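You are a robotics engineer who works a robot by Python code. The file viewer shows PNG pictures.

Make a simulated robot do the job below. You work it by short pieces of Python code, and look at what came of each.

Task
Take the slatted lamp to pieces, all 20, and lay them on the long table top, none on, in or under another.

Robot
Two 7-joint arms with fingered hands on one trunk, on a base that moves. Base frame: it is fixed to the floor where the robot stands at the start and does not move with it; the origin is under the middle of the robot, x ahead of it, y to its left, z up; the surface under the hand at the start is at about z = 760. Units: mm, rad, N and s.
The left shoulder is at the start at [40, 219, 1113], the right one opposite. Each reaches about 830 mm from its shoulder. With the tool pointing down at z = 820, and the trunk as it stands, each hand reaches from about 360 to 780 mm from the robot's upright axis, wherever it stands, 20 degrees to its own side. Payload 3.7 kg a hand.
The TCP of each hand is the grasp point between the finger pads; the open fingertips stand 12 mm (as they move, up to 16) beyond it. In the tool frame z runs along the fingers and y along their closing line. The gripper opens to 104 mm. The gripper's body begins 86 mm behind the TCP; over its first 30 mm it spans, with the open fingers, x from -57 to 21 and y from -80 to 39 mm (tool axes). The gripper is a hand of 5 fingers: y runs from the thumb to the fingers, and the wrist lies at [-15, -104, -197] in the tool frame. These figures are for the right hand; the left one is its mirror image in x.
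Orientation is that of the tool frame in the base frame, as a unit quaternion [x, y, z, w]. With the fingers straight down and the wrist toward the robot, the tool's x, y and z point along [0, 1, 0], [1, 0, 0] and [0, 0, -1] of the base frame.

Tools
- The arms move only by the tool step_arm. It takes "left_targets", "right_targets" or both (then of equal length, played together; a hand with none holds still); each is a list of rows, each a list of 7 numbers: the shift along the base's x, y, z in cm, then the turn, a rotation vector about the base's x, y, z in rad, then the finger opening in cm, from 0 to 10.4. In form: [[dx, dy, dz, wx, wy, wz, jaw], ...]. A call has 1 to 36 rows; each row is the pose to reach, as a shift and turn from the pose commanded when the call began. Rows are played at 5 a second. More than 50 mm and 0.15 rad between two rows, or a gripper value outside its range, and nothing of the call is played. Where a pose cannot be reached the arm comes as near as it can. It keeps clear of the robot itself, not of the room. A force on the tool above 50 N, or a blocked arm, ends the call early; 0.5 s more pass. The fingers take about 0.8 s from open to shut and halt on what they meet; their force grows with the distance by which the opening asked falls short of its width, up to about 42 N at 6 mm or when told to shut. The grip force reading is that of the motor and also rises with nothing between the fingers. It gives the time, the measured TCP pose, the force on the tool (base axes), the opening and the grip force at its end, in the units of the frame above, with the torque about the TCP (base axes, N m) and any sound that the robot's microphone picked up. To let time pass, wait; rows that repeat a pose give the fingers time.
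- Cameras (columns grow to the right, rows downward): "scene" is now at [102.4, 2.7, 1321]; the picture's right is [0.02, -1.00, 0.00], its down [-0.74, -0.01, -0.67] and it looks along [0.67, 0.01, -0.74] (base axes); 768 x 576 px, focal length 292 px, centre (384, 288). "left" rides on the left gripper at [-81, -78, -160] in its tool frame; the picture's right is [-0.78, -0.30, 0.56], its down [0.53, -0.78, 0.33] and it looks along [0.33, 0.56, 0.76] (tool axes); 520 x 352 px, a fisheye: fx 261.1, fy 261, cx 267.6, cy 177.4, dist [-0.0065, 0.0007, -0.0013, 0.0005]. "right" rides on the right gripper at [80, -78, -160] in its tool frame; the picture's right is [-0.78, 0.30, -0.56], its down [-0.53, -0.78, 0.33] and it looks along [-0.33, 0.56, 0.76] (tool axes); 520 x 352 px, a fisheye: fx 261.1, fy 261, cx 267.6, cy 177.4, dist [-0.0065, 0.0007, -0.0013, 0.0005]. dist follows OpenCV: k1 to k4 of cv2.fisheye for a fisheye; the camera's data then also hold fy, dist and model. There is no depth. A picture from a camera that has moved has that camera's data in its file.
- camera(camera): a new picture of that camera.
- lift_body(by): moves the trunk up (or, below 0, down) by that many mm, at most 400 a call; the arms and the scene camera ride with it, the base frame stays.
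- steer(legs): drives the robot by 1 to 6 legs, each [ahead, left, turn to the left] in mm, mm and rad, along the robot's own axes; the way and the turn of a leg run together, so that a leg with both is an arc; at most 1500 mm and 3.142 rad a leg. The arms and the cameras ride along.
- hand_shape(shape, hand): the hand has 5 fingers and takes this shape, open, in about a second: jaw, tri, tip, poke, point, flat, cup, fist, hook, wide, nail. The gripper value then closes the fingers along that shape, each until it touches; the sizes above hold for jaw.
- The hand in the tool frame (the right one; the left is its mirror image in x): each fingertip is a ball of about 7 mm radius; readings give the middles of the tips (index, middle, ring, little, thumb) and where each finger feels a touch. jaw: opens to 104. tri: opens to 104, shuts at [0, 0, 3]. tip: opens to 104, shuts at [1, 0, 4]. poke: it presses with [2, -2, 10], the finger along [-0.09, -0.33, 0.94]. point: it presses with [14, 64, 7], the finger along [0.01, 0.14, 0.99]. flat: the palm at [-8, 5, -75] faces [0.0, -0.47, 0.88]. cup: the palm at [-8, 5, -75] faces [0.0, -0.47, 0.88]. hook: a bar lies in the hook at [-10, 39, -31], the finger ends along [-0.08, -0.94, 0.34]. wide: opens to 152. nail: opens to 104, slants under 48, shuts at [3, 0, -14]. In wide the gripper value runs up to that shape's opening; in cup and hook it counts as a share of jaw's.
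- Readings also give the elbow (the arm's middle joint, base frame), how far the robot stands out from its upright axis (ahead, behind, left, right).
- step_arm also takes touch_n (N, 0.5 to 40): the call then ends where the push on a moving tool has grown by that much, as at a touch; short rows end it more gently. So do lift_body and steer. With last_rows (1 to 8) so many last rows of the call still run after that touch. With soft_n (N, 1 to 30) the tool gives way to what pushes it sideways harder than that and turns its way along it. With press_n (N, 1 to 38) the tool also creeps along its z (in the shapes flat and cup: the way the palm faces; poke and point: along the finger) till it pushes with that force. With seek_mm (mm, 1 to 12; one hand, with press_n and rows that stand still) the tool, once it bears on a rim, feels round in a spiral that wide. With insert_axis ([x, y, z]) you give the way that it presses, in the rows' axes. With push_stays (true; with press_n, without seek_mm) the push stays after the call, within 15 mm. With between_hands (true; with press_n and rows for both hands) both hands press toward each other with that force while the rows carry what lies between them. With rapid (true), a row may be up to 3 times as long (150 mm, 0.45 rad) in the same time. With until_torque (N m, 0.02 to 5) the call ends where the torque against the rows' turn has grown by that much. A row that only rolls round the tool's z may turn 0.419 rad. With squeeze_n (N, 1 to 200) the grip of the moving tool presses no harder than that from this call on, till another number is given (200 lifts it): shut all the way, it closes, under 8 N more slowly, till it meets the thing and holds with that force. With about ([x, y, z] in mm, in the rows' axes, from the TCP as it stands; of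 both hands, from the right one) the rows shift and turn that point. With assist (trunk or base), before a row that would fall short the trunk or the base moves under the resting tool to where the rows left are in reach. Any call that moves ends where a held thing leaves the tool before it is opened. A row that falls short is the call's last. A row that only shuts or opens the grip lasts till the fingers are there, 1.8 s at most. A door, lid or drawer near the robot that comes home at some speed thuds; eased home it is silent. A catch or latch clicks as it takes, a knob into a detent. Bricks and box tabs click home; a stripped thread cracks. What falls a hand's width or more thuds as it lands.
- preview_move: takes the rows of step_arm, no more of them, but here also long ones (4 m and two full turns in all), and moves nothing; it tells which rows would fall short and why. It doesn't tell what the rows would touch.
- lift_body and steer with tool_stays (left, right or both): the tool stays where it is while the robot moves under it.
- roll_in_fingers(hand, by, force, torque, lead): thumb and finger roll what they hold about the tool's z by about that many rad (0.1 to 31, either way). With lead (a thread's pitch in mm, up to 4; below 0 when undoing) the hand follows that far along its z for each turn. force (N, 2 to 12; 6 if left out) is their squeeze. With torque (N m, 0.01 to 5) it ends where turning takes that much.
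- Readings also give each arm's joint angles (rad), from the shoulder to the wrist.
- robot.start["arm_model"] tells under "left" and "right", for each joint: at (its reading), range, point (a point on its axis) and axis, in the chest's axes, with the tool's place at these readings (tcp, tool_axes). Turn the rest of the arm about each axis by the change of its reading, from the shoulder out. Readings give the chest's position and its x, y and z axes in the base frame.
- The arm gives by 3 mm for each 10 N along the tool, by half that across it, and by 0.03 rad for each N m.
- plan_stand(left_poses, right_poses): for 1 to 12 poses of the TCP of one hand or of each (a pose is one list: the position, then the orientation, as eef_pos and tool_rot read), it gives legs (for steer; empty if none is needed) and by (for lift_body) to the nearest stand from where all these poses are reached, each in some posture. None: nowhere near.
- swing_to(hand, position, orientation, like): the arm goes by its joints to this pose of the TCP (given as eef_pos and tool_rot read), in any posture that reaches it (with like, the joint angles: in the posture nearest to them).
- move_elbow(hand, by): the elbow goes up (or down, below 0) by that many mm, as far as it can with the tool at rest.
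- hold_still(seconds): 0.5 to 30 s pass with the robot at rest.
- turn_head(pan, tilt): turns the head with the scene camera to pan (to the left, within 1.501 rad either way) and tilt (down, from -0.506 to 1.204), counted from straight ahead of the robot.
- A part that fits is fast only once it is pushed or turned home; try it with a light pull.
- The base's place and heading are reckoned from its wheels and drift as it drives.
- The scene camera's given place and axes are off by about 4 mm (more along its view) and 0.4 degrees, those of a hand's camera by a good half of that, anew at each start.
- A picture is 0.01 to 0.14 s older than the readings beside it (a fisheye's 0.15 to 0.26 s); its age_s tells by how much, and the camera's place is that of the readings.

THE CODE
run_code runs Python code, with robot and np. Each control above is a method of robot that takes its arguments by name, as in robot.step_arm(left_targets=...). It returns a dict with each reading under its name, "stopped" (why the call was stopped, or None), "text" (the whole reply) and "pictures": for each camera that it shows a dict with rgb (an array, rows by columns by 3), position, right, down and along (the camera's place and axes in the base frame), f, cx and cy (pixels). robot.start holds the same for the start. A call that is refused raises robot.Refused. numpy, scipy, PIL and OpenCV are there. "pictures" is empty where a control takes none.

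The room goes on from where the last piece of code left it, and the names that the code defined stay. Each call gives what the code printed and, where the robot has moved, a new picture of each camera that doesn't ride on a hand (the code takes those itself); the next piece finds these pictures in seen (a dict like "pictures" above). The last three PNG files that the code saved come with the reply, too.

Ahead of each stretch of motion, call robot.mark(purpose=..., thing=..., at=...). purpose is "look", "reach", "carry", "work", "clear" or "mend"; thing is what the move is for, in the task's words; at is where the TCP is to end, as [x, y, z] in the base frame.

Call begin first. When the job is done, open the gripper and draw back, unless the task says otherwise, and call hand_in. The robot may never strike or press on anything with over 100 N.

Request:
begin()

```text
The code runs in /workdir/runs/start0.
t: 0.0
left_eef_pos: [474.7, 351.0, 1014.0]
left_tool_rot: [0.707, 0.707, -0.002, 0.001]
left_contact_force: [0.4, 0.1, -0.4]
left_wrist_torque: [-0.01, 0.01, 0.0]
left_finger_gap: 103.4
left_finger_force: 0.0
left_shape: jaw
left_fingertips: [[-6.2, 57.8, 3.5], [10.7, 59.5, 4.2], [27.7, 60.3, 0.0], [42.0, 57.7, -19.0], [0.3, -58.6, 2.0]]
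left_joint angles: [0.871, 1.002, -0.265, 1.963, 1.052, -1.773, 0.482]
left_elbow: [188.3, 482.6, 1014.9]
right_eef_pos: [528.5, -94.9, 1031.8]
right_tool_rot: [0.707, 0.707, -0.002, -0.001]
right_contact_force: [-0.1, -0.3, -1.1]
right_wrist_torque: [0.02, -0.02, 0.04]
right_finger_gap: 103.6
right_finger_force: 0.0
right_shape: jaw
right_fingertips: [[6.0, 58.3, 2.9], [-11.7, 58.4, 4.2], [-28.1, 58.9, -0.6], [-43.0, 56.8, -19.7], [0.1, -58.9, 2.3]]
right_joint angles: [1.517, 0.513, -1.108, 1.791, -2.145, 1.751, -2.061]
right_elbow: [324.5, -358.0, 1109.7]
trunk travel left (down, up): [-350.0, 121.0]
robot x, y, heading: [-1.0, 0.1, 0.01]
stands out: [603.0, 373.0, 563.0, 431.0]
chest position: [1.7, 1.2, 1112.0]
chest axes: [[1.0, 0.0, -0.002], [0.0, 1.0, -0.0011], [0.002, 0.0011, 1.0]]
head pan, tilt: [0.016, 0.838]
at 0 s; pictures: scene
```

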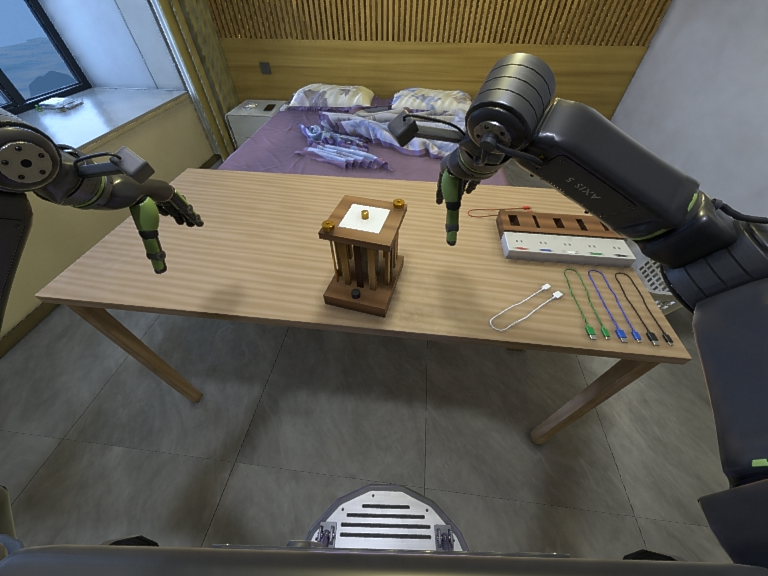

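```python
from PIL import Image
import cv2, json
print(robot.start.keys())
print(robot.start['arm_model'])
def save(p,name,box=None,s=1):
    im=Image.fromarray(p['rgb'])
    if box: im=im.crop(box)
    im=im.resize((int(im.width*s),int(im.height*s)),Image.LANCZOS); im.save(name)
sc=robot.camera(camera='scene')
print(sc['text'])
p=sc['pictures']['scene']; print({k:v for k,v in p.items() if k!='rgb'})
save(p,'a.png',(300,180,430,330),7)
l=robot.camera(camera='left')['pictures']['left']; r=robot.camera(camera='right')['pictures']['right']
print({k:v for k,v in r.items() if k!='rgb'})
save(l,'l.png',None,2); save(r,'r.png',None,2)
```

```text
dict_keys(['stopped', 'text', 't', 'left_eef_pos', 'left_tool_rot', 'left_contact_force', 'left_wrist_torque', 'left_finger_gap', 'left_finger_force', 'left_shape', 'left_fingertips', 'left_joint angles', 'left_elbow', 'right_eef_pos', 'right_tool_rot', 'right_contact_force', 'right_wrist_torque', 'right_finger_gap', 'right_finger_force', 'right_shape', 'right_fingertips', 'right_joint angles', 'right_elbow', 'trunk travel left (down, up)', 'robot x, y, heading', 'stands out', 'chest position', 'chest axes', 'head pan, tilt', 'pictures', 'arm_model'])
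{'left': {'at': [0.87092, 1.00182, -0.26494, 1.96367, 1.05226, -1.77308, 0.48136], 'range': [[-1.15192, 2.96706], [-0.40143, 2.56563], [-2.56563, 2.56563], [0.03491, 2.51327], [-2.86234, 2.86234], [-2.00713, 2.00713], [-3.00197, 3.00197]], 'point': [[37.8, 149.4, 0.8], [37.8, 217.9, 0.9], [77.0, 298.2, -32.0], [184.5, 482.5, -96.7], [251.7, 454.4, -34.4], [365.4, 364.1, 101.8], [398.6, 364.2, 58.0]], 'axis': [[0.0, -1.0, -0.0011], [0.6426, -0.0008, 0.7662], [-0.4128, -0.8429, 0.3453], [0.4547, -0.5191, -0.7237], [-0.5711, 0.4537, -0.6842], [-0.3683, -0.8864, -0.2804], [-0.604, -0.0011, 0.797]], 'slides': [False, False, False, False, False, False, False], 'tcp': [470.3, 349.4, -95.1], 'tool_axes': [[-0.0008, 1.0, 0.0008], [1.0, 0.0008, 0.0027], [0.0027, 0.0008, -1.0]]}, 'right': {'at': [1.51756, 0.51382, -1.10759, 1.79141, -2.14536, 1.75144, -2.06106], 'range': [[-1.15192, 2.96706], [-0.40143, 2.56563], [-2.56563, 2.56563], [0.03491, 2.51327], [-2.86234, 2.86234], [-2.00713, 2.00713], [-3.00197, 3.00197]], 'point': [[37.8, -151.8, 0.5], [37.8, -220.3, 0.4], [120.5, -267.1, -3.9], [322.9, -360.7, -5.4], [366.3, -285.6, 35.3], [418.2, -112.9, 119.7], [451.4, -112.8, 75.9]], 'axis': [[0.0, -1.0, -0.0011], [-0.0512, 0.0011, -0.9987], [0.8697, -0.4915, -0.0452], [-0.1735, -0.39, 0.9043], [0.2605, 0.8674, 0.4241], [-0.703, 0.4715, -0.5325], [0.6042, 0.001, -0.7968]], 'slides': [False, False, False, False, False, False, False], 'tcp': [523.2, -97.6, -77.2], 'tool_axes': [[0.0, 1.0, 0.0013], [1.0, 0.0, 0.003], [0.003, 0.0013, -1.0]]}}
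taken
{'position': array([ 102.4,    2.7, 1321. ]), 'right': array([ 0.0164, -0.9999,  0.001 ]), 'down': array([-0.7438, -0.0129, -0.6682]), 'along': array([ 0.6681,  0.0102, -0.744 ]), 'f': 291.7, 'cx': 384.0, 'cy': 288.0, 'age_s': 0.036}
{'position': array([ 449.6,  -14.6, 1191.6]), 'right': array([ 0.2981, -0.7756,  0.5564]), 'down': array([-0.7768, -0.5358, -0.3308]), 'along': array([ 0.5546, -0.3336, -0.7623]), 'f': 261.1, 'cx': 267.6, 'cy': 177.4, 'fy': 261.0, 'dist': array([-0.0065,  0.0007, -0.0013,  0.0005]), 'model': 'fisheye', 'age_s': 0.255}
at 0 s; pictures: a.png, l.png, r.png
```

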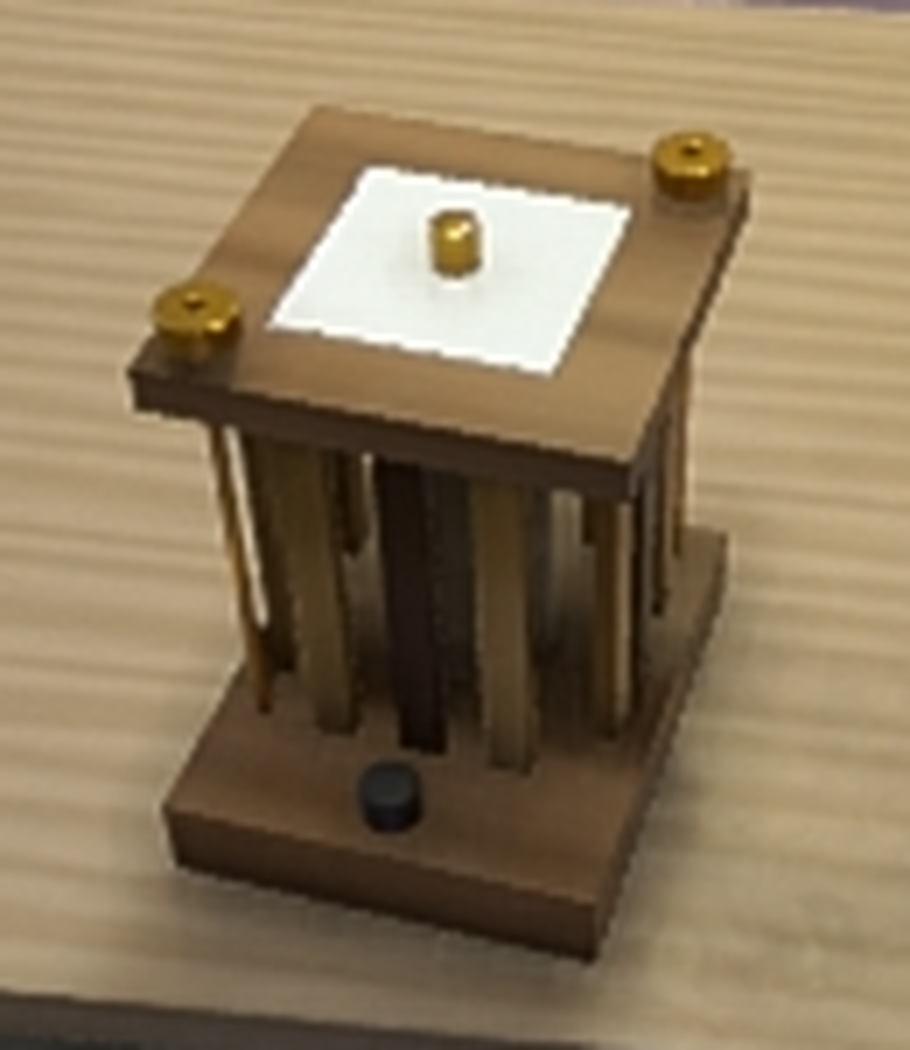

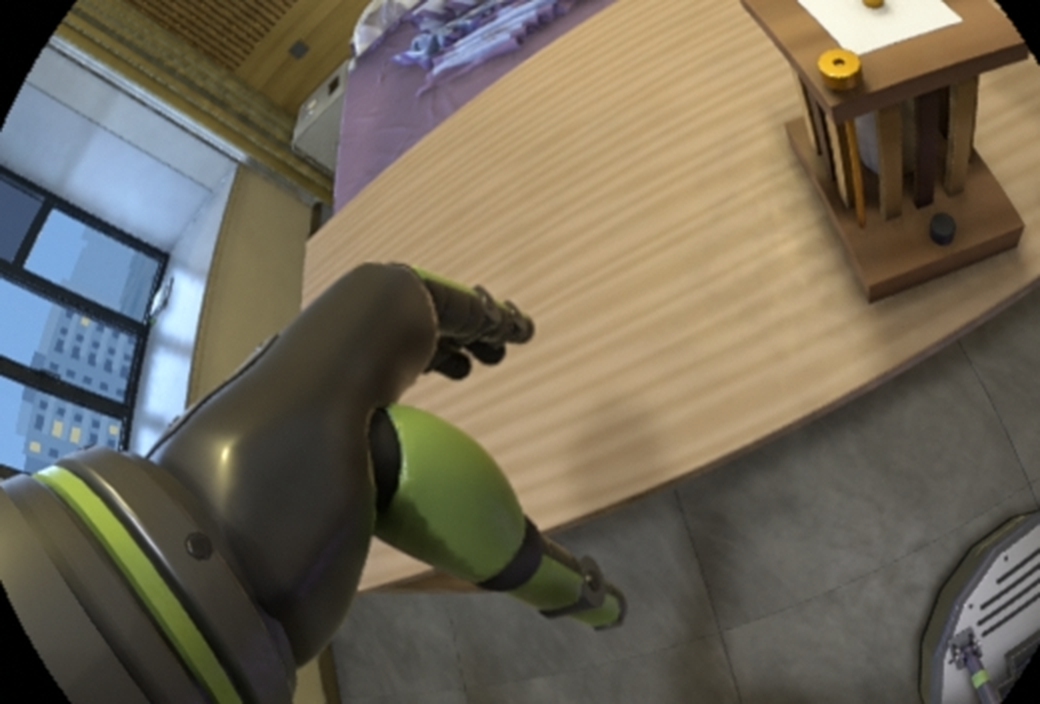

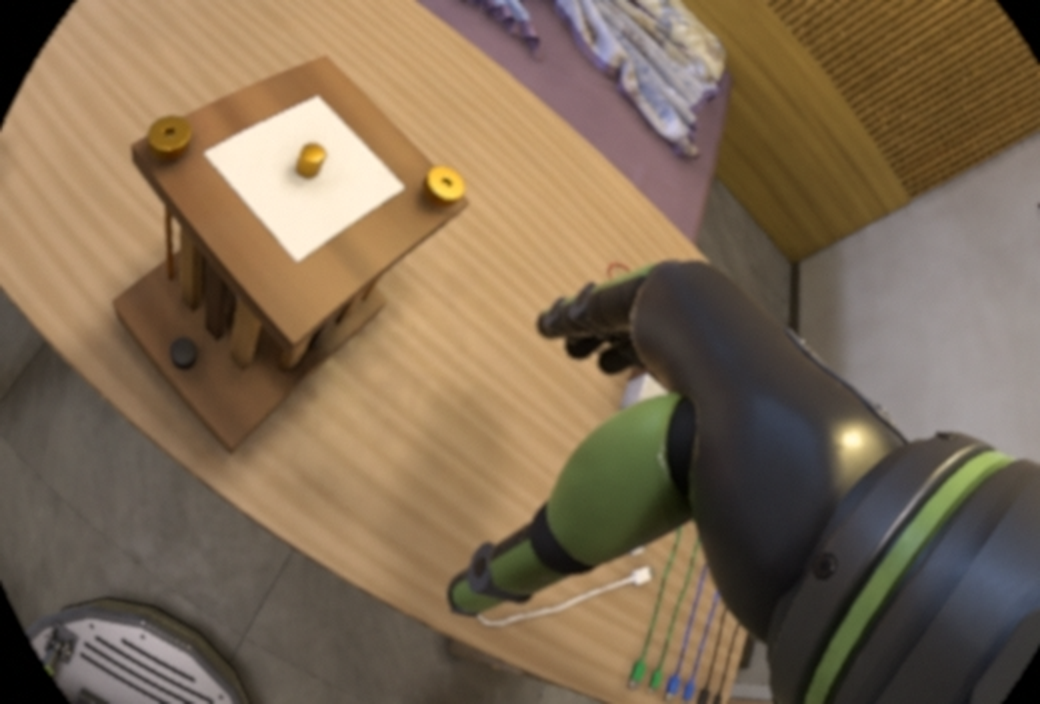

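```python
def ray(p,u,v):
    if p.get('model')=='fisheye':
        x=(u-p['cx'])/p['f']; y=(v-p['cy'])/p['fy']
        td=np.hypot(x,y); th=td; k=p['dist']
        for _ in range(10):
            th=td/(1+k[0]*th**2+k[1]*th**4+k[2]*th**6+k[3]*th**8)
        s=np.sin(th)/max(td,1e-9)
        d=np.array([x*s,y*s,np.cos(th)])
    else:
        d=np.array([(u-p['cx'])/p['f'],(v-p['cy'])/p['f'],1.0])
    w=d[0]*np.array(p['right'])+d[1]*np.array(p['down'])+d[2]*np.array(p['along'])
    return np.array(p['position'],float),w/np.linalg.norm(w)
def proj(p,X):
    d=np.array(X,float)-p['position']
    x,y,z=d@p['right'],d@p['down'],d@p['along']
    if p.get('model')=='fisheye':
        r=np.hypot(x,y); th=np.arctan2(r,z); k=p['dist']
        td=th*(1+k[0]*th**2+k[1]*th**4+k[2]*th**6+k[3]*th**8)
        return np.array([p['cx']+p['f']*td*x/max(r,1e-9),p['cy']+p['fy']*td*y/max(r,1e-9)])
    return np.array([p['cx']+p['f']*x/z,p['cy']+p['f']*y/z])
def onz(p,u,v,z):
    o,d=ray(p,u,v); return o+d*(z-o[2])/d[2]
def tri(*obs):
    A=np.zeros((3,3));b=np.zeros(3);R=[]
    for p,u,v in obs:
        o,d=ray(p,u,v);M=np.eye(3)-np.outer(d,d);A+=M;b+=M@o;R.append((o,M))
    X=np.linalg.solve(A,b)
    return X.round(1),[round(float(np.linalg.norm(M@(X-o))),1) for o,M in R]
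S0,L0,R0=p,l,r
save(L0,'l.png',(360,0,520,160),6); save(R0,'r.png',(45,15,245,235),5)
save(S0,'a.png',(0,140,768,400),2)
```

```text
at 0 s; pictures: l.png, r.png, a.png
```

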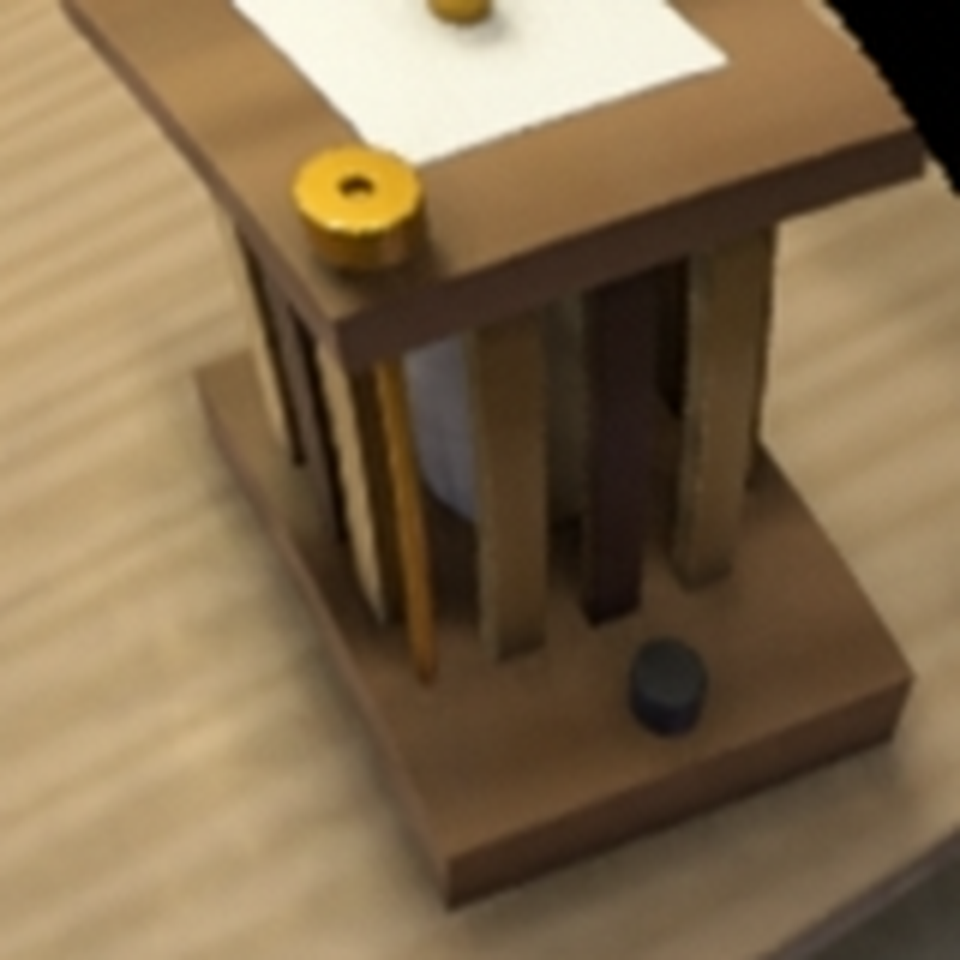

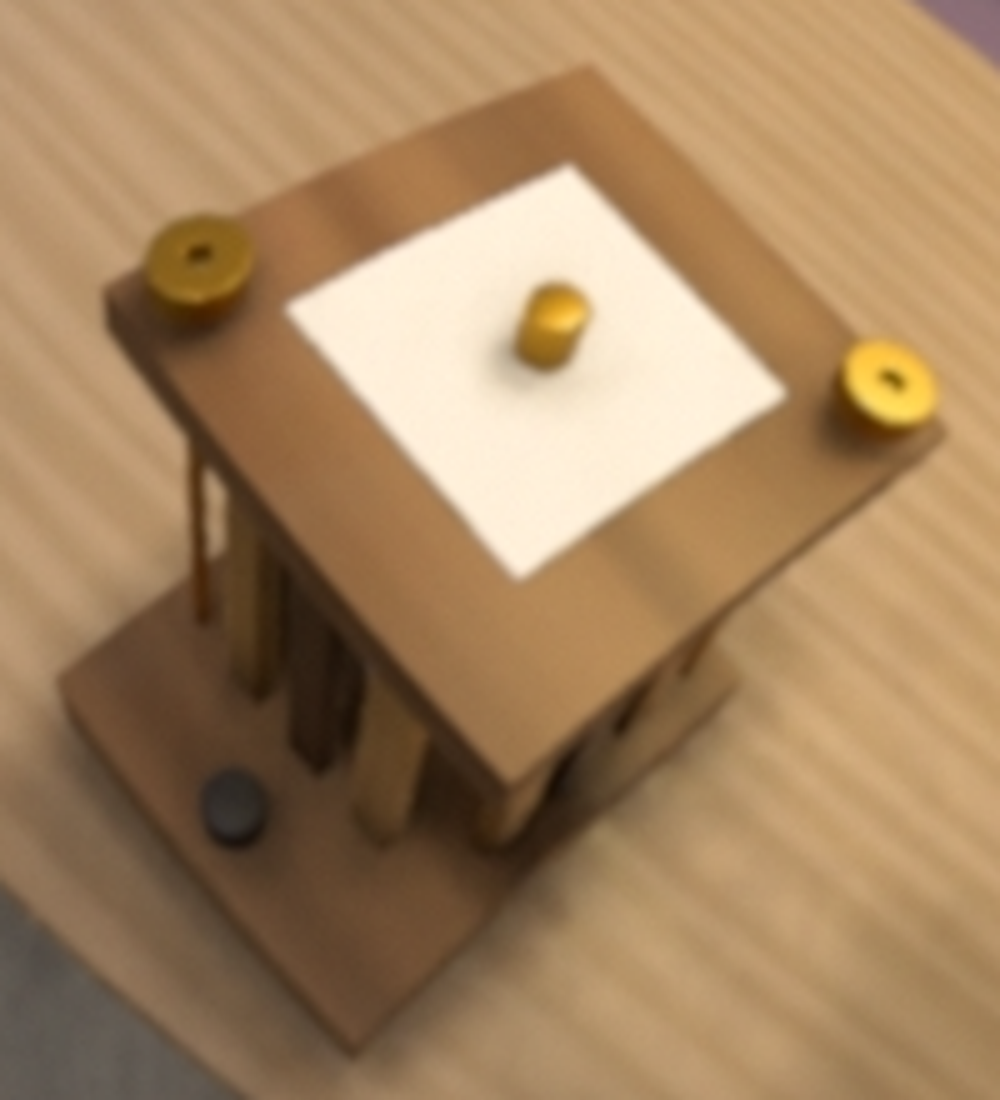

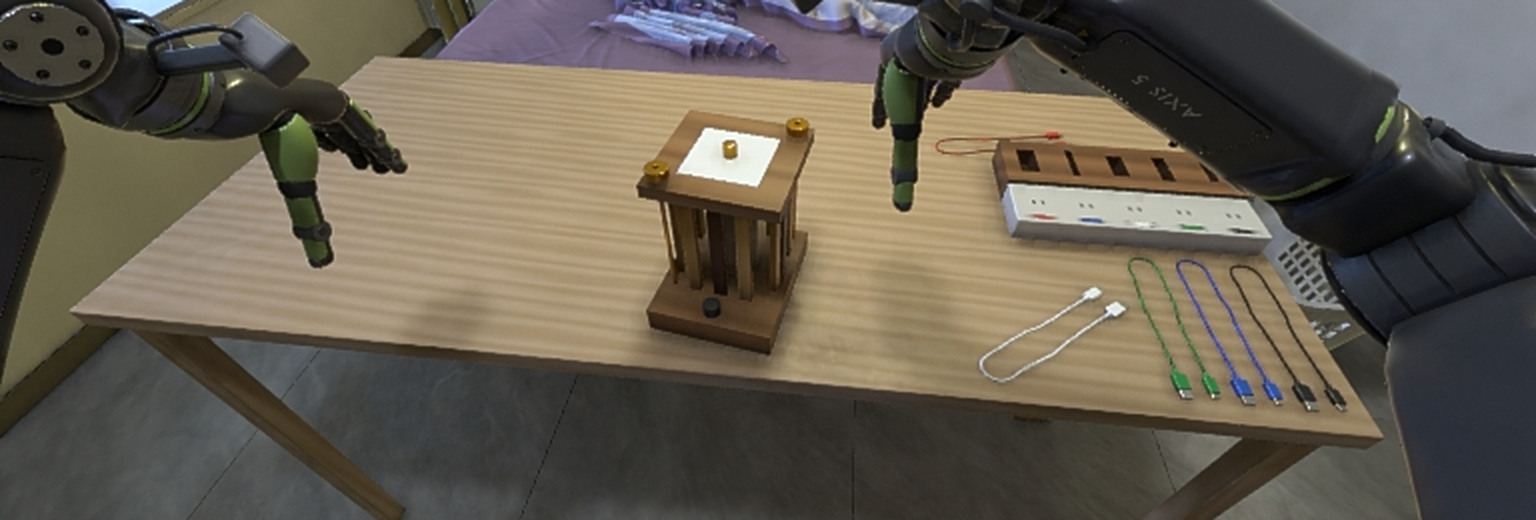

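```python
s_=lambda X,Y:(S0,300+X/7,180+Y/7)
l_=lambda X,Y:(L0,360+X/6,Y/6)
r_=lambda X,Y:(R0,45+X/5,15+Y/5)
pts={
'nutA':[s_(196,304),l_(356,187),r_(200,255)],
'nutB':[s_(690,151),r_(892,380)],
'knobtop':[s_(456,225),r_(559,305)],
'topFL':[s_(130,370),l_(340,320),r_(105,293)],
'topFR':[s_(632,465),l_(921,128),r_(510,785)],
'topBR':[s_(750,172),r_(945,428)],
'topBL':[s_(316,103),r_(590,63)],
'lidFL':[s_(270,325),r_(286,309)],
'lidFR':[s_(553,374),l_(728,62),r_(519,580)],
'lidBR':[s_(631,208),r_(789,393)],
'lidBL':[s_(368,167),r_(569,163)],
'baseFL':[s_(163,805),l_(447,860),r_(58,683)],
'baseFR':[s_(597,905),l_(914,678),r_(353,1048)],
'baseBR':[s_(727,535),r_(738,683)],
'baseFLb':[s_(178,862),l_(450,910)],
'baseFRb':[s_(592,962),l_(893,738)],
'topFLb':[s_(135,407),l_(347,372)],
'topFRb':[s_(630,500),l_(922,175)],
'button':[s_(390,783),l_(668,672),r_(232,800)],
'rodAb':[s_(265,712),l_(427,685),r_(203,625)],
}
P={}
for k,v in pts.items():
    P[k],e=tri(*v); print(k,P[k],e)
for u,v in [(36,296),(188,168),(691,358),(540,188)]:
    print(onz(S0,u,v,760))
for u,v in [(490,325),(545,285),(560,294),(468,212),(497,210),(506,258)]:
    print(onz(S0,u,v,760))
```

```text
nutA [599.6 127.2 962.6] [1.7, 1.8, 1.3]
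nutB [685.3 -19.2 963.4] [1.7, 1.7]
knobtop [641.1  53.4 965.2] [2.1, 2.1]
topFL [586.8 146.7 947.9] [1.6, 1.7, 1.0]
topFR [ 5.491e+02 -9.000e-01  9.454e+02] [2.2, 2.4, 2.2]
topBR [700.3 -39.2 946.3] [2.4, 2.4]
topBL [727.1 105.6 955.6] [1.5, 1.5]
lidFL [609.  107.4 950.5] [1.2, 1.2]
lidFR [587.3  22.3 948.5] [1.8, 1.7, 2.1]
lidBR [ 6.742e+02 -4.000e-01  9.495e+02] [1.8, 1.8]
lidBL [693.1  85.5 952.6] [1.7, 1.7]
baseFL [554.1 157.5 786.4] [3.1, 3.4, 0.7]
baseFR [513.4   8.5 787.5] [3.0, 3.0, 2.1]
baseBR [693.9 -39.2 791.2] [2.7, 2.7]
baseFLb [553.2 156.8 755.9] [3.4, 3.4]
baseFRb [512.    8.7 757.1] [2.4, 2.4]
topFLb [587.5 147.2 932.9] [1.7, 1.7]
topFRb [547.3  -1.8 932.8] [2.1, 2.1]
button [552.2  78.5 803.6] [2.6, 2.8, 2.3]
rodAb [599.6 128.4 785.6] [3.1, 3.2, 1.3]
[563.92649431 886.41570441 760.        ]
[1252.45380723  823.5203792   760.        ]
[ 417.19481627 -646.45566465  760.        ]
[1118.68802343 -564.54474078  760.        ]
[ 494.99095377 -237.56702687  760.        ]
[ 623.96684829 -409.76123722  760.        ]
[ 593.4213602  -436.95073513  760.        ]
[ 955.90201477 -267.52608331  760.        ]
[ 969.65707631 -368.39169463  760.        ]
[ 727.07214122 -335.35732421  760.        ]
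at 0 s; pictures: none, as the robot has not moved
```

```python
from scipy.spatial.transform import Rotation as Rot
from scipy.optimize import least_squares
AM=robot.start['arm_model']
def rodr(a,t):
    K=np.array([[0,-a[2],a[1]],[a[2],0,-a[0]],[-a[1],a[0],0]])
    return np.eye(3)+np.sin(t)*K+(1-np.cos(t))*K@K
MD={}
for h in AM:
    m=AM[h]; ax=np.array(m['axis']); ax/=np.linalg.norm(ax,axis=1)[:,None]
    MD[h]=dict(q0=np.array(m['at']),rng=np.array(m['range']),pt=np.array(m['point']),ax=ax,tcp=np.array(m['tcp']),R=Rot.from_matrix(np.array(m['tool_axes']).T).as_matrix())
def fk(h,q,full=False):
    m=MD[h];R=np.eye(3);t=np.zeros(3);pts=[];axs=[]
    for i in range(7):
        pts.append(R@m['pt'][i]+t);axs.append(R@m['ax'][i])
        Ri=rodr(m['ax'][i],q[i]-m['q0'][i]);ti=m['pt'][i]-Ri@m['pt'][i]
        t=R@ti+t;R=R@Ri
    X=R@m['tcp']+t;Rt=R@m['R']
    if full: return X,Rt,np.array(pts),np.array(axs)
    return X,Rt
def ik(h,X,Rt,q,chest,iters=60,center=0.0):
    m=MD[h];q=np.array(q,float);X=np.array(X)-chest;lo,hi=m['rng'][:,0]+0.03,m['rng'][:,1]-0.03
    for it in range(iters):
        x,R,pts,axs=fk(h,q,True)
        e=np.r_[(X-x)/300,Rot.from_matrix(Rt@R.T).as_rotvec()]
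        if np.linalg.norm(e)<1e-3 and (center==0 or it>15):break
        J=np.vstack([np.cross(axs,x-pts).T/300,axs.T])
        free=np.ones(7,bool)
        for _ in range(3):
            Jf=J*free;Jp=Jf.T@np.linalg.inv(Jf@Jf.T+1e-3*np.eye(6));dq=Jp@e
            if center:
                g=-center*((q-(lo+hi)/2)/((hi-lo)/2))**3;dq=dq+(np.eye(7)-Jp@Jf)@(g*free)*(it<iters-8)
            bad=((q+dq<lo)&(q<=lo+1e-6))|((q+dq>hi)&(q>=hi-1e-6))
            if not (bad&free).any():break
            free&=~bad
        n=np.abs(dq).max()
        if n>0.3:dq*=0.3/n
        q=np.clip(q+dq,lo,hi)
    x,R,pts,axs=fk(h,q,True)
    return q,np.linalg.norm(X-x),np.linalg.norm(Rot.from_matrix(Rt@R.T).as_rotvec()),pts+chest
RD=np.array([[0,1,0],[1,0,0],[0,0,-1.]]).T
def ori(yaw,tilt=0,pitch=0):
    # yaw (deg) about base z; tilt about tool y; pitch about tool x
    return Rot.from_euler('z',yaw,degrees=True).as_matrix()@RD@Rot.from_euler('x',pitch,degrees=True).as_matrix()@Rot.from_euler('y',tilt,degrees=True).as_matrix()
print(onz(S0,388,485,200),onz(S0,388,485,300))
for h in MD:
    print(h,fk(h,robot.start[h+'_joint angles'])[0]+robot.start['chest position'],robot.start[h+'_eef_pos'])
def margin(h,q):
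    r=MD[h]['rng'];return np.minimum(q-r[:,0],r[:,1]-q).min()
for chest in [np.array([1.7,1.2,1112]),np.array([110,1.2,1112]),np.array([110,1.2,1200])]:
  print('chest',chest)
  for h in ['left','right']:
    for X in [(642,54,940)]:
        out=[]
        for yaw in range(-135,136,15):
            q,e,a,pts=ik(h,X,ori(yaw),MD[h]['q0'],chest,center=0.3)
            out.append(f"{yaw}:{'%.2f'%margin(h,q) if e<2 and a<0.02 else '--'}")
        print(h,X,' '.join(out))
```

```text
[258.08575626  -8.7639945  200.        ] [244.19764241  -7.74133665 300.        ]
left [ 472.0995961   350.82039293 1016.89621878] [474.7, 351.0, 1014.0]
right [ 524.79798158  -95.96468121 1034.37462025] [528.5, -94.9, 1031.8]
chest [   1.7    1.2 1112. ]
left (642, 54, 940) -135:-- -120:-- -105:-- -90:-- -75:0.52 -60:0.63 -45:0.68 -30:0.70 -15:0.68 0:0.57 15:0.44 30:0.31 45:0.23 60:0.20 75:-- 90:-- 105:-- 120:-- 135:--
right (642, 54, 940) -135:-- -120:-- -105:-- -90:-- -75:-- -60:-- -45:-- -30:0.13 -15:0.27 0:0.37 15:0.44 30:0.30 45:-- 60:-- 75:-- 90:-- 105:-- 120:-- 135:--
chest [ 110.     1.2 1112. ]
left (642, 54, 940) -135:0.10 -120:0.25 -105:0.40 -90:0.54 -75:0.65 -60:0.71 -45:0.72 -30:0.66 -15:0.55 0:0.41 15:0.27 30:0.23 45:0.18 60:0.13 75:0.07 90:0.03 105:0.03 120:0.03 135:--
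right (642, 54, 940) -135:-- -120:-- -105:-- -90:-- -75:0.04 -60:0.14 -45:0.24 -30:0.33 -15:0.43 0:0.52 15:0.61 30:0.67 45:0.38 60:-- 75:-- 90:-- 105:-- 120:-- 135:--
chest [ 110.     1.2 1200. ]
left (642, 54, 940) -135:0.19 -120:0.34 -105:0.49 -90:0.63 -75:0.74 -60:0.81 -45:0.81 -30:0.73 -15:0.61 0:0.45 15:0.28 30:0.12 45:0.14 60:0.12 75:0.08 90:0.04 105:0.03 120:0.03 135:--
right (642, 54, 940) -135:-- -120:-- -105:-- -90:-- -75:0.03 -60:0.13 -45:0.22 -30:0.32 -15:0.41 0:0.51 15:0.59 30:0.66 45:0.45 60:-- 75:-- 90:-- 105:-- 120:-- 135:--
at 0 s; pictures: none, as the robot has not moved
```

```python
robot.mark(purpose='reach',thing='lamp lid',at=[642,54,957])
a=robot.hand_shape(shape='tip',hand='left')
a=robot.hand_shape(shape='tip',hand='right')
print(a['text'])
l=robot.camera(camera='left')['pictures']['left']; r=robot.camera(camera='right')['pictures']['right']
save(l,'l.png',None,2); save(r,'r.png',None,2)
```

```text
t: 1.8
left_eef_pos: [474.8, 351.0, 1013.6]
left_tool_rot: [0.707, 0.707, -0.002, 0.001]
left_contact_force: [0.0, 0.3, 0.2]
left_wrist_torque: [0.01, 0.01, 0.0]
left_finger_gap: 103.9
left_finger_force: 0.0
left_shape: tip
left_fingertips: [[-0.8, 58.1, 2.2], [9.2, -3.5, -47.2], [24.5, -7.0, -54.8], [36.1, -7.9, -62.2], [-0.4, -60.0, 1.7]]
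left_joint angles: [0.871, 1.002, -0.265, 1.962, 1.052, -1.773, 0.482]
left_elbow: [187.7, 482.1, 1016.7]
right_eef_pos: [528.6, -94.9, 1031.8]
right_tool_rot: [0.707, 0.707, -0.002, -0.001]
right_contact_force: [0.9, 0.6, -0.5]
right_wrist_torque: [0.01, -0.04, -0.01]
right_finger_gap: 103.2
right_finger_force: 0.0
right_shape: tip
right_fingertips: [[0.8, 58.5, 2.9], [-9.0, -3.2, -42.3], [-24.9, -8.8, -49.6], [-36.9, -8.9, -56.0], [0.1, -58.9, 2.3]]
right_joint angles: [1.518, 0.513, -1.108, 1.791, -2.145, 1.752, -2.061]
right_elbow: [324.5, -358.0, 1109.7]
trunk travel left (down, up): [-350.0, 121.0]
robot x, y, heading: [-1.0, 0.1, 0.01]
stands out: [594.0, 374.0, 563.0, 430.0]
chest position: [1.7, 1.2, 1112.0]
chest axes: [[1.0, 0.0, -0.002], [0.0, 1.0, -0.0011], [0.002, 0.0011, 1.0]]
head pan, tilt: [0.016, 0.838]
at 2 s; pictures: scene, l.png, r.png
```

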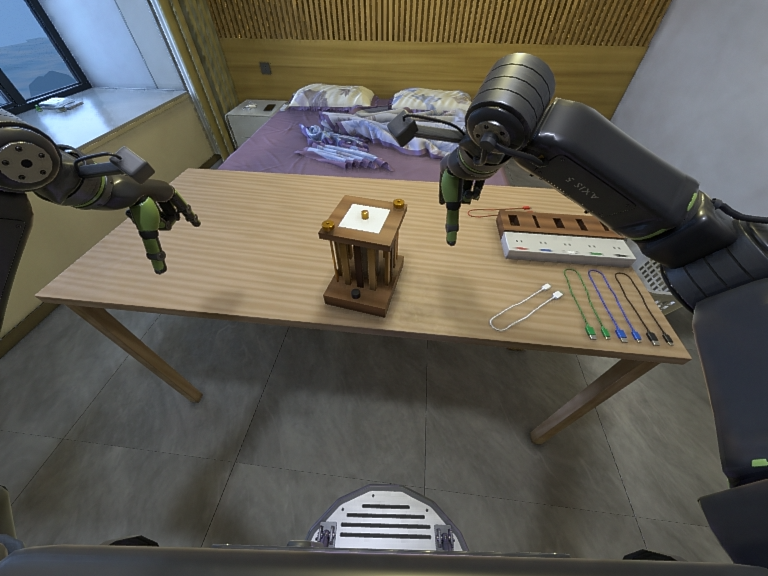

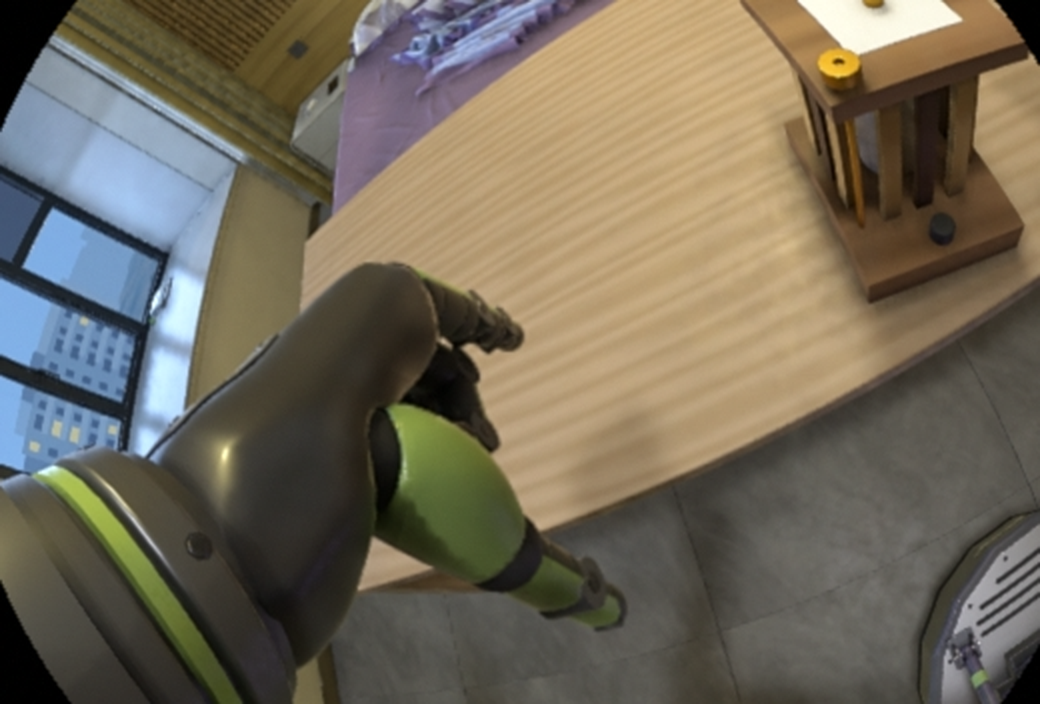

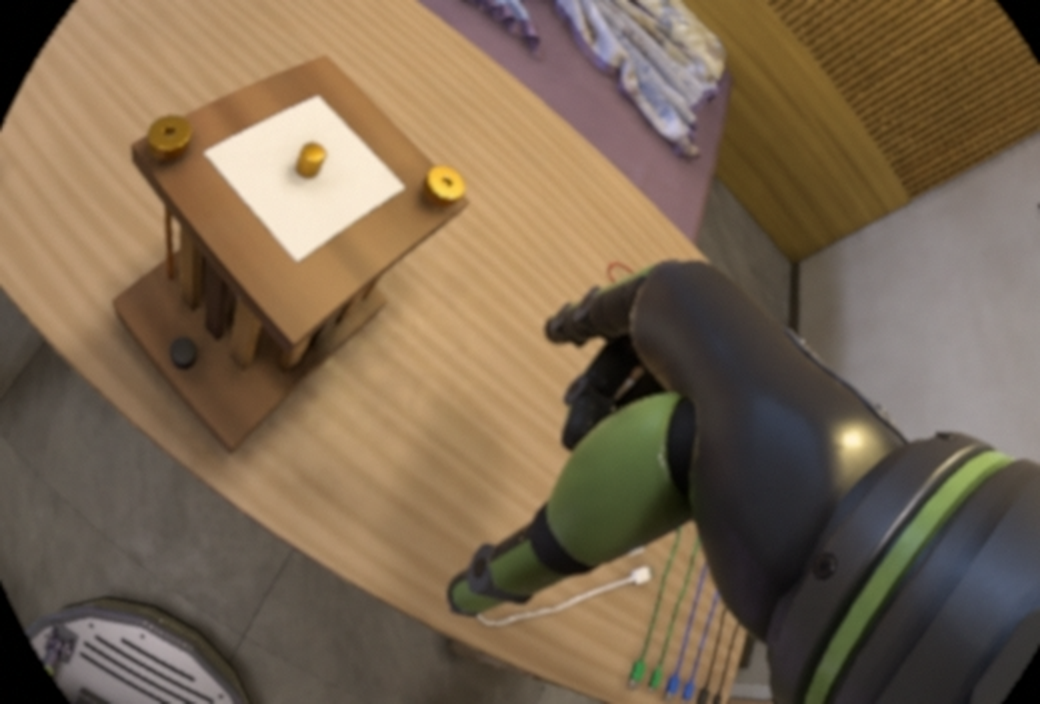

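```python
def feas(h,X,R,chest,seeds=None):
    best=None
    for s in (seeds or [MD[h]['q0']]):
        q,e,a,pts=ik(h,X,R,s,chest,center=0.3)
        if e<2 and a<0.02:
            if best is None or margin(h,q)>best[0]: best=(margin(h,q),q,pts)
    return best
def fm(b): return '%.2f'%b[0] if b else ' -- '
for chest in [np.array([130,1.2,1112]),np.array([130,60,1112])]:
    print('chest',chest)
    for h,yaws in [('left',[-14,-104]),('right',[-14,76])]:
        for yaw in yaws:
            for X in [(642,54,930)]:
                print(h,'grasp yaw',yaw,[(t,fm(feas(h,X,ori(yaw,t),chest))) for t in (-90,-75,-60,-45,-30,0,30,45,60,75,90)])
    for t in (-30,45,55):
        for X in [(600,260,765),(620,450,765),(640,650,765),(800,300,765),(800,500,765)]:
            print('lay',t,X,[(yaw,fm(feas('left',X,ori(yaw,t),chest))) for yaw in (-120,-90,-60,-30,0,30,60,90)])
```

```text
chest [ 130.     1.2 1112. ]
left grasp yaw -14 [(-90, '0.71'), (-75, '0.84'), (-60, '0.79'), (-45, '0.72'), (-30, '0.67'), (0, '0.52'), (30, '0.20'), (45, '0.15'), (60, '0.07'), (75, '0.03'), (90, '0.03')]
left grasp yaw -104 [(-90, ' -- '), (-75, ' -- '), (-60, ' -- '), (-45, ' -- '), (-30, ' -- '), (0, '0.45'), (30, '0.75'), (45, '0.57'), (60, '0.45'), (75, '0.42'), (90, '0.46')]
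right grasp yaw -14 [(-90, ' -- '), (-75, ' -- '), (-60, ' -- '), (-45, ' -- '), (-30, '0.08'), (0, '0.44'), (30, '0.50'), (45, '0.24'), (60, '0.03'), (75, '0.05'), (90, '0.27')]
right grasp yaw 76 [(-90, ' -- '), (-75, ' -- '), (-60, '0.03'), (-45, '0.34'), (-30, '0.20'), (0, ' -- '), (30, ' -- '), (45, ' -- '), (60, ' -- '), (75, ' -- '), (90, ' -- ')]
lay -30 (600, 260, 765) [(-120, '0.03'), (-90, '0.15'), (-60, '0.46'), (-30, '0.83'), (0, '0.69'), (30, '0.46'), (60, '0.41'), (90, '0.29')]
lay -30 (620, 450, 765) [(-120, ' -- '), (-90, ' -- '), (-60, ' -- '), (-30, '0.46'), (0, '0.90'), (30, '0.90'), (60, '0.69'), (90, '0.51')]
lay -30 (640, 650, 765) [(-120, ' -- '), (-90, ' -- '), (-60, ' -- '), (-30, ' -- '), (0, ' -- '), (30, '0.39'), (60, '1.05'), (90, '0.92')]
lay -30 (800, 300, 765) [(-120, ' -- '), (-90, ' -- '), (-60, ' -- '), (-30, ' -- '), (0, '0.61'), (30, '0.93'), (60, '0.75'), (90, '0.52')]
lay -30 (800, 500, 765) [(-120, ' -- '), (-90, ' -- '), (-60, ' -- '), (-30, ' -- '), (0, ' -- '), (30, '0.10'), (60, '0.81'), (90, '0.74')]
lay 45 (600, 260, 765) [(-120, '0.69'), (-90, '0.62'), (-60, '0.42'), (-30, '0.42'), (0, '0.20'), (30, '0.05'), (60, '0.03'), (90, '0.03')]
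lay 45 (620, 450, 765) [(-120, '0.18'), (-90, '0.74'), (-60, '0.82'), (-30, '0.65'), (0, '0.66'), (30, '0.25'), (60, '0.09'), (90, ' -- ')]
lay 45 (640, 650, 765) [(-120, ' -- '), (-90, ' -- '), (-60, '0.68'), (-30, '1.16'), (0, '1.22'), (30, '0.80'), (60, ' -- '), (90, ' -- ')]
lay 45 (800, 300, 765) [(-120, ' -- '), (-90, '0.82'), (-60, '1.09'), (-30, '0.93'), (0, '0.69'), (30, ' -- '), (60, ' -- '), (90, ' -- ')]
lay 45 (800, 500, 765) [(-120, ' -- '), (-90, ' -- '), (-60, '0.58'), (-30, '0.90'), (0, '0.70'), (30, ' -- '), (60, ' -- '), (90, ' -- ')]
lay 55 (600, 260, 765) [(-120, '0.50'), (-90, '0.60'), (-60, '0.41'), (-30, '0.45'), (0, '0.29'), (30, '0.03'), (60, '0.03'), (90, ' -- ')]
lay 55 (620, 450, 765) [(-120, '0.03'), (-90, '0.55'), (-60, '0.78'), (-30, '0.63'), (0, '0.58'), (30, '0.19'), (60, '0.11'), (90, ' -- ')]
lay 55 (640, 650, 765) [(-120, ' -- '), (-90, ' -- '), (-60, '0.53'), (-30, '1.23'), (0, '1.17'), (30, '0.76'), (60, ' -- '), (90, ' -- ')]
lay 55 (800, 300, 765) [(-120, ' -- '), (-90, '0.67'), (-60, '1.11'), (-30, '0.90'), (0, '0.61'), (30, ' -- '), (60, ' -- '), (90, ' -- ')]
lay 55 (800, 500, 765) [(-120, ' -- '), (-90, ' -- '), (-60, '0.74'), (-30, '0.97'), (0, '0.66'), (30, ' -- '), (60, ' -- '), (90, ' -- ')]
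chest [ 130   60 1112]
left grasp yaw -14 [(-90, '0.65'), (-75, '0.78'), (-60, '0.79'), (-45, '0.74'), (-30, '0.71'), (0, '0.50'), (30, '0.23'), (45, '0.16'), (60, '0.06'), (75, '0.03'), (90, ' -- ')]
left grasp yaw -104 [(-90, ' -- '), (-75, ' -- '), (-60, ' -- '), (-45, ' -- '), (-30, ' -- '), (0, '0.50'), (30, '0.79'), (45, '0.61'), (60, '0.49'), (75, '0.45'), (90, '0.49')]
right grasp yaw -14 [(-90, ' -- '), (-75, ' -- '), (-60, ' -- '), (-45, '0.10'), (-30, '0.26'), (0, '0.58'), (30, '0.49'), (45, '0.29'), (60, '0.16'), (75, '0.21'), (90, '0.43')]
right grasp yaw 76 [(-90, ' -- '), (-75, ' -- '), (-60, ' -- '), (-45, '0.31'), (-30, '0.11'), (0, ' -- '), (30, ' -- '), (45, ' -- '), (60, ' -- '), (75, ' -- '), (90, ' -- ')]
lay -30 (600, 260, 765) [(-120, '0.03'), (-90, '0.22'), (-60, '0.55'), (-30, '0.90'), (0, '0.61'), (30, '0.42'), (60, '0.43'), (90, '0.28')]
lay -30 (620, 450, 765) [(-120, ' -- '), (-90, ' -- '), (-60, ' -- '), (-30, '0.58'), (0, '1.00'), (30, '0.74'), (60, '0.58'), (90, '0.43')]
lay -30 (640, 650, 765) [(-120, ' -- '), (-90, ' -- '), (-60, ' -- '), (-30, ' -- '), (0, ' -- '), (30, '0.92'), (60, '1.13'), (90, '0.78')]
lay -30 (800, 300, 765) [(-120, ' -- '), (-90, ' -- '), (-60, ' -- '), (-30, ' -- '), (0, '0.79'), (30, '0.86'), (60, '0.66'), (90, '0.44')]
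lay -30 (800, 500, 765) [(-120, ' -- '), (-90, ' -- '), (-60, ' -- '), (-30, ' -- '), (0, ' -- '), (30, '0.70'), (60, '0.93'), (90, '0.72')]
lay 45 (600, 260, 765) [(-120, '0.82'), (-90, '0.55'), (-60, '0.39'), (-30, '0.46'), (0, '0.11'), (30, '0.05'), (60, '0.03'), (90, '0.03')]
lay 45 (620, 450, 765) [(-120, '0.37'), (-90, '0.89'), (-60, '0.67'), (-30, '0.56'), (0, '0.50'), (30, '0.13'), (60, '0.07'), (90, ' -- ')]
lay 45 (640, 650, 765) [(-120, ' -- '), (-90, ' -- '), (-60, '0.94'), (-30, '1.09'), (0, '1.06'), (30, '0.63'), (60, '0.33'), (90, ' -- ')]
lay 45 (800, 300, 765) [(-120, ' -- '), (-90, '0.93'), (-60, '1.01'), (-30, '0.83'), (0, '0.57'), (30, ' -- '), (60, ' -- '), (90, ' -- ')]
lay 45 (800, 500, 765) [(-120, ' -- '), (-90, ' -- '), (-60, '0.87'), (-30, '1.06'), (0, '0.82'), (30, ' -- '), (60, ' -- '), (90, ' -- ')]
lay 55 (600, 260, 765) [(-120, '0.61'), (-90, '0.53'), (-60, '0.39'), (-30, '0.50'), (0, '0.26'), (30, '0.03'), (60, '0.03'), (90, ' -- ')]
lay 55 (620, 450, 765) [(-120, '0.22'), (-90, '0.68'), (-60, '0.64'), (-30, '0.55'), (0, '0.44'), (30, '0.08'), (60, '0.05'), (90, ' -- ')]
lay 55 (640, 650, 765) [(-120, ' -- '), (-90, ' -- '), (-60, '0.76'), (-30, '1.03'), (0, '0.99'), (30, '0.58'), (60, ' -- '), (90, ' -- ')]
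lay 55 (800, 300, 765) [(-120, ' -- '), (-90, '0.84'), (-60, '1.01'), (-30, '0.80'), (0, '0.47'), (30, ' -- '), (60, ' -- '), (90, ' -- ')]
lay 55 (800, 500, 765) [(-120, ' -- '), (-90, ' -- '), (-60, '0.98'), (-30, '1.08'), (0, '0.77'), (30, ' -- '), (60, ' -- '), (90, ' -- ')]
at 2 s; pictures: none, as the robot has not moved
```

```python
robot.mark(purpose='reach',thing='slatted lamp',at=[658,-70,1032])
a=robot.steer(legs=[[130,25,0]])
print(a['text'])
def snap(c): return robot.camera(camera=c)['pictures'][c]
S1,L1,R1=snap('scene'),snap('left'),snap('right')
def crop(p,X,half,s,name=None,marks=(),w=None):
    c=proj(p,X);x0,y0=int(c[0]-(w or half)),int(c[1]-half)
    im=Image.fromarray(p['rgb']).crop((x0,y0,x0+2*(w or half),y0+2*half)).resize((2*(w or half)*s,2*half*s),Image.BICUBIC)
    a=np.array(im)
    for M in marks:
        u=(proj(p,M)-[x0,y0])*s; cv2.drawMarker(a,(int(u[0]),int(u[1])),(255,0,0),cv2.MARKER_CROSS,9,1)
    if name: Image.fromarray(a).save(name)
    print(name,'origin',x0,y0,'scale',s)
    return a,x0,y0
mk=[P[k] for k in ['nutA','nutB','knobtop','topFL','topFR','topBR','topBL']]
crop(S1,(630,54,880),85,6,'a.png',mk);crop(L1,(630,54,900),100,5,'l.png',mk);crop(R1,(630,54,920),125,4,'r.png',mk);
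```

```text
t: 3.8
left_eef_pos: [604.1, 374.3, 1013.8]
left_tool_rot: [0.708, 0.706, -0.002, 0.001]
left_contact_force: [0.5, -0.3, 1.1]
left_wrist_torque: [0.0, 0.01, -0.03]
left_finger_gap: 103.9
left_finger_force: 0.0
left_shape: tip
left_fingertips: [[-0.8, 58.1, 2.2], [9.2, -3.5, -47.2], [24.8, -7.0, -56.0], [36.1, -7.9, -62.2], [-0.4, -60.0, 1.7]]
left_joint angles: [0.871, 1.002, -0.265, 1.963, 1.054, -1.773, 0.482]
left_elbow: [316.2, 509.6, 1013.3]
right_eef_pos: [655.2, -71.8, 1033.5]
right_tool_rot: [0.708, 0.707, -0.002, -0.001]
right_contact_force: [-0.5, -0.2, -0.3]
right_wrist_torque: [0.05, -0.04, 0.0]
right_finger_gap: 103.9
right_finger_force: 0.0
right_shape: tip
right_fingertips: [[1.1, 57.9, 1.8], [-8.6, -3.9, -47.1], [-24.9, -7.2, -55.1], [-36.6, -7.4, -61.8], [-0.3, -59.8, 2.2]]
right_joint angles: [1.518, 0.513, -1.108, 1.791, -2.145, 1.752, -2.061]
right_elbow: [453.5, -335.6, 1103.2]
trunk travel left (down, up): [-350.0, 121.0]
robot x, y, heading: [127.3, 24.4, -0.005]
stands out: [595.0, 373.0, 563.0, 430.0]
chest position: [130.6, 25.2, 1112.7]
chest axes: [[1.0, -0.0018, -0.0022], [0.0018, 1.0, -0.0011], [0.0022, 0.0011, 1.0]]
head pan, tilt: [0.016, 0.838]
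a.png origin 288 201 scale 6
l.png origin 423 -21 scale 5
r.png origin -28 76 scale 4
at 4 s; pictures: scene, a.png, l.png, r.png
```

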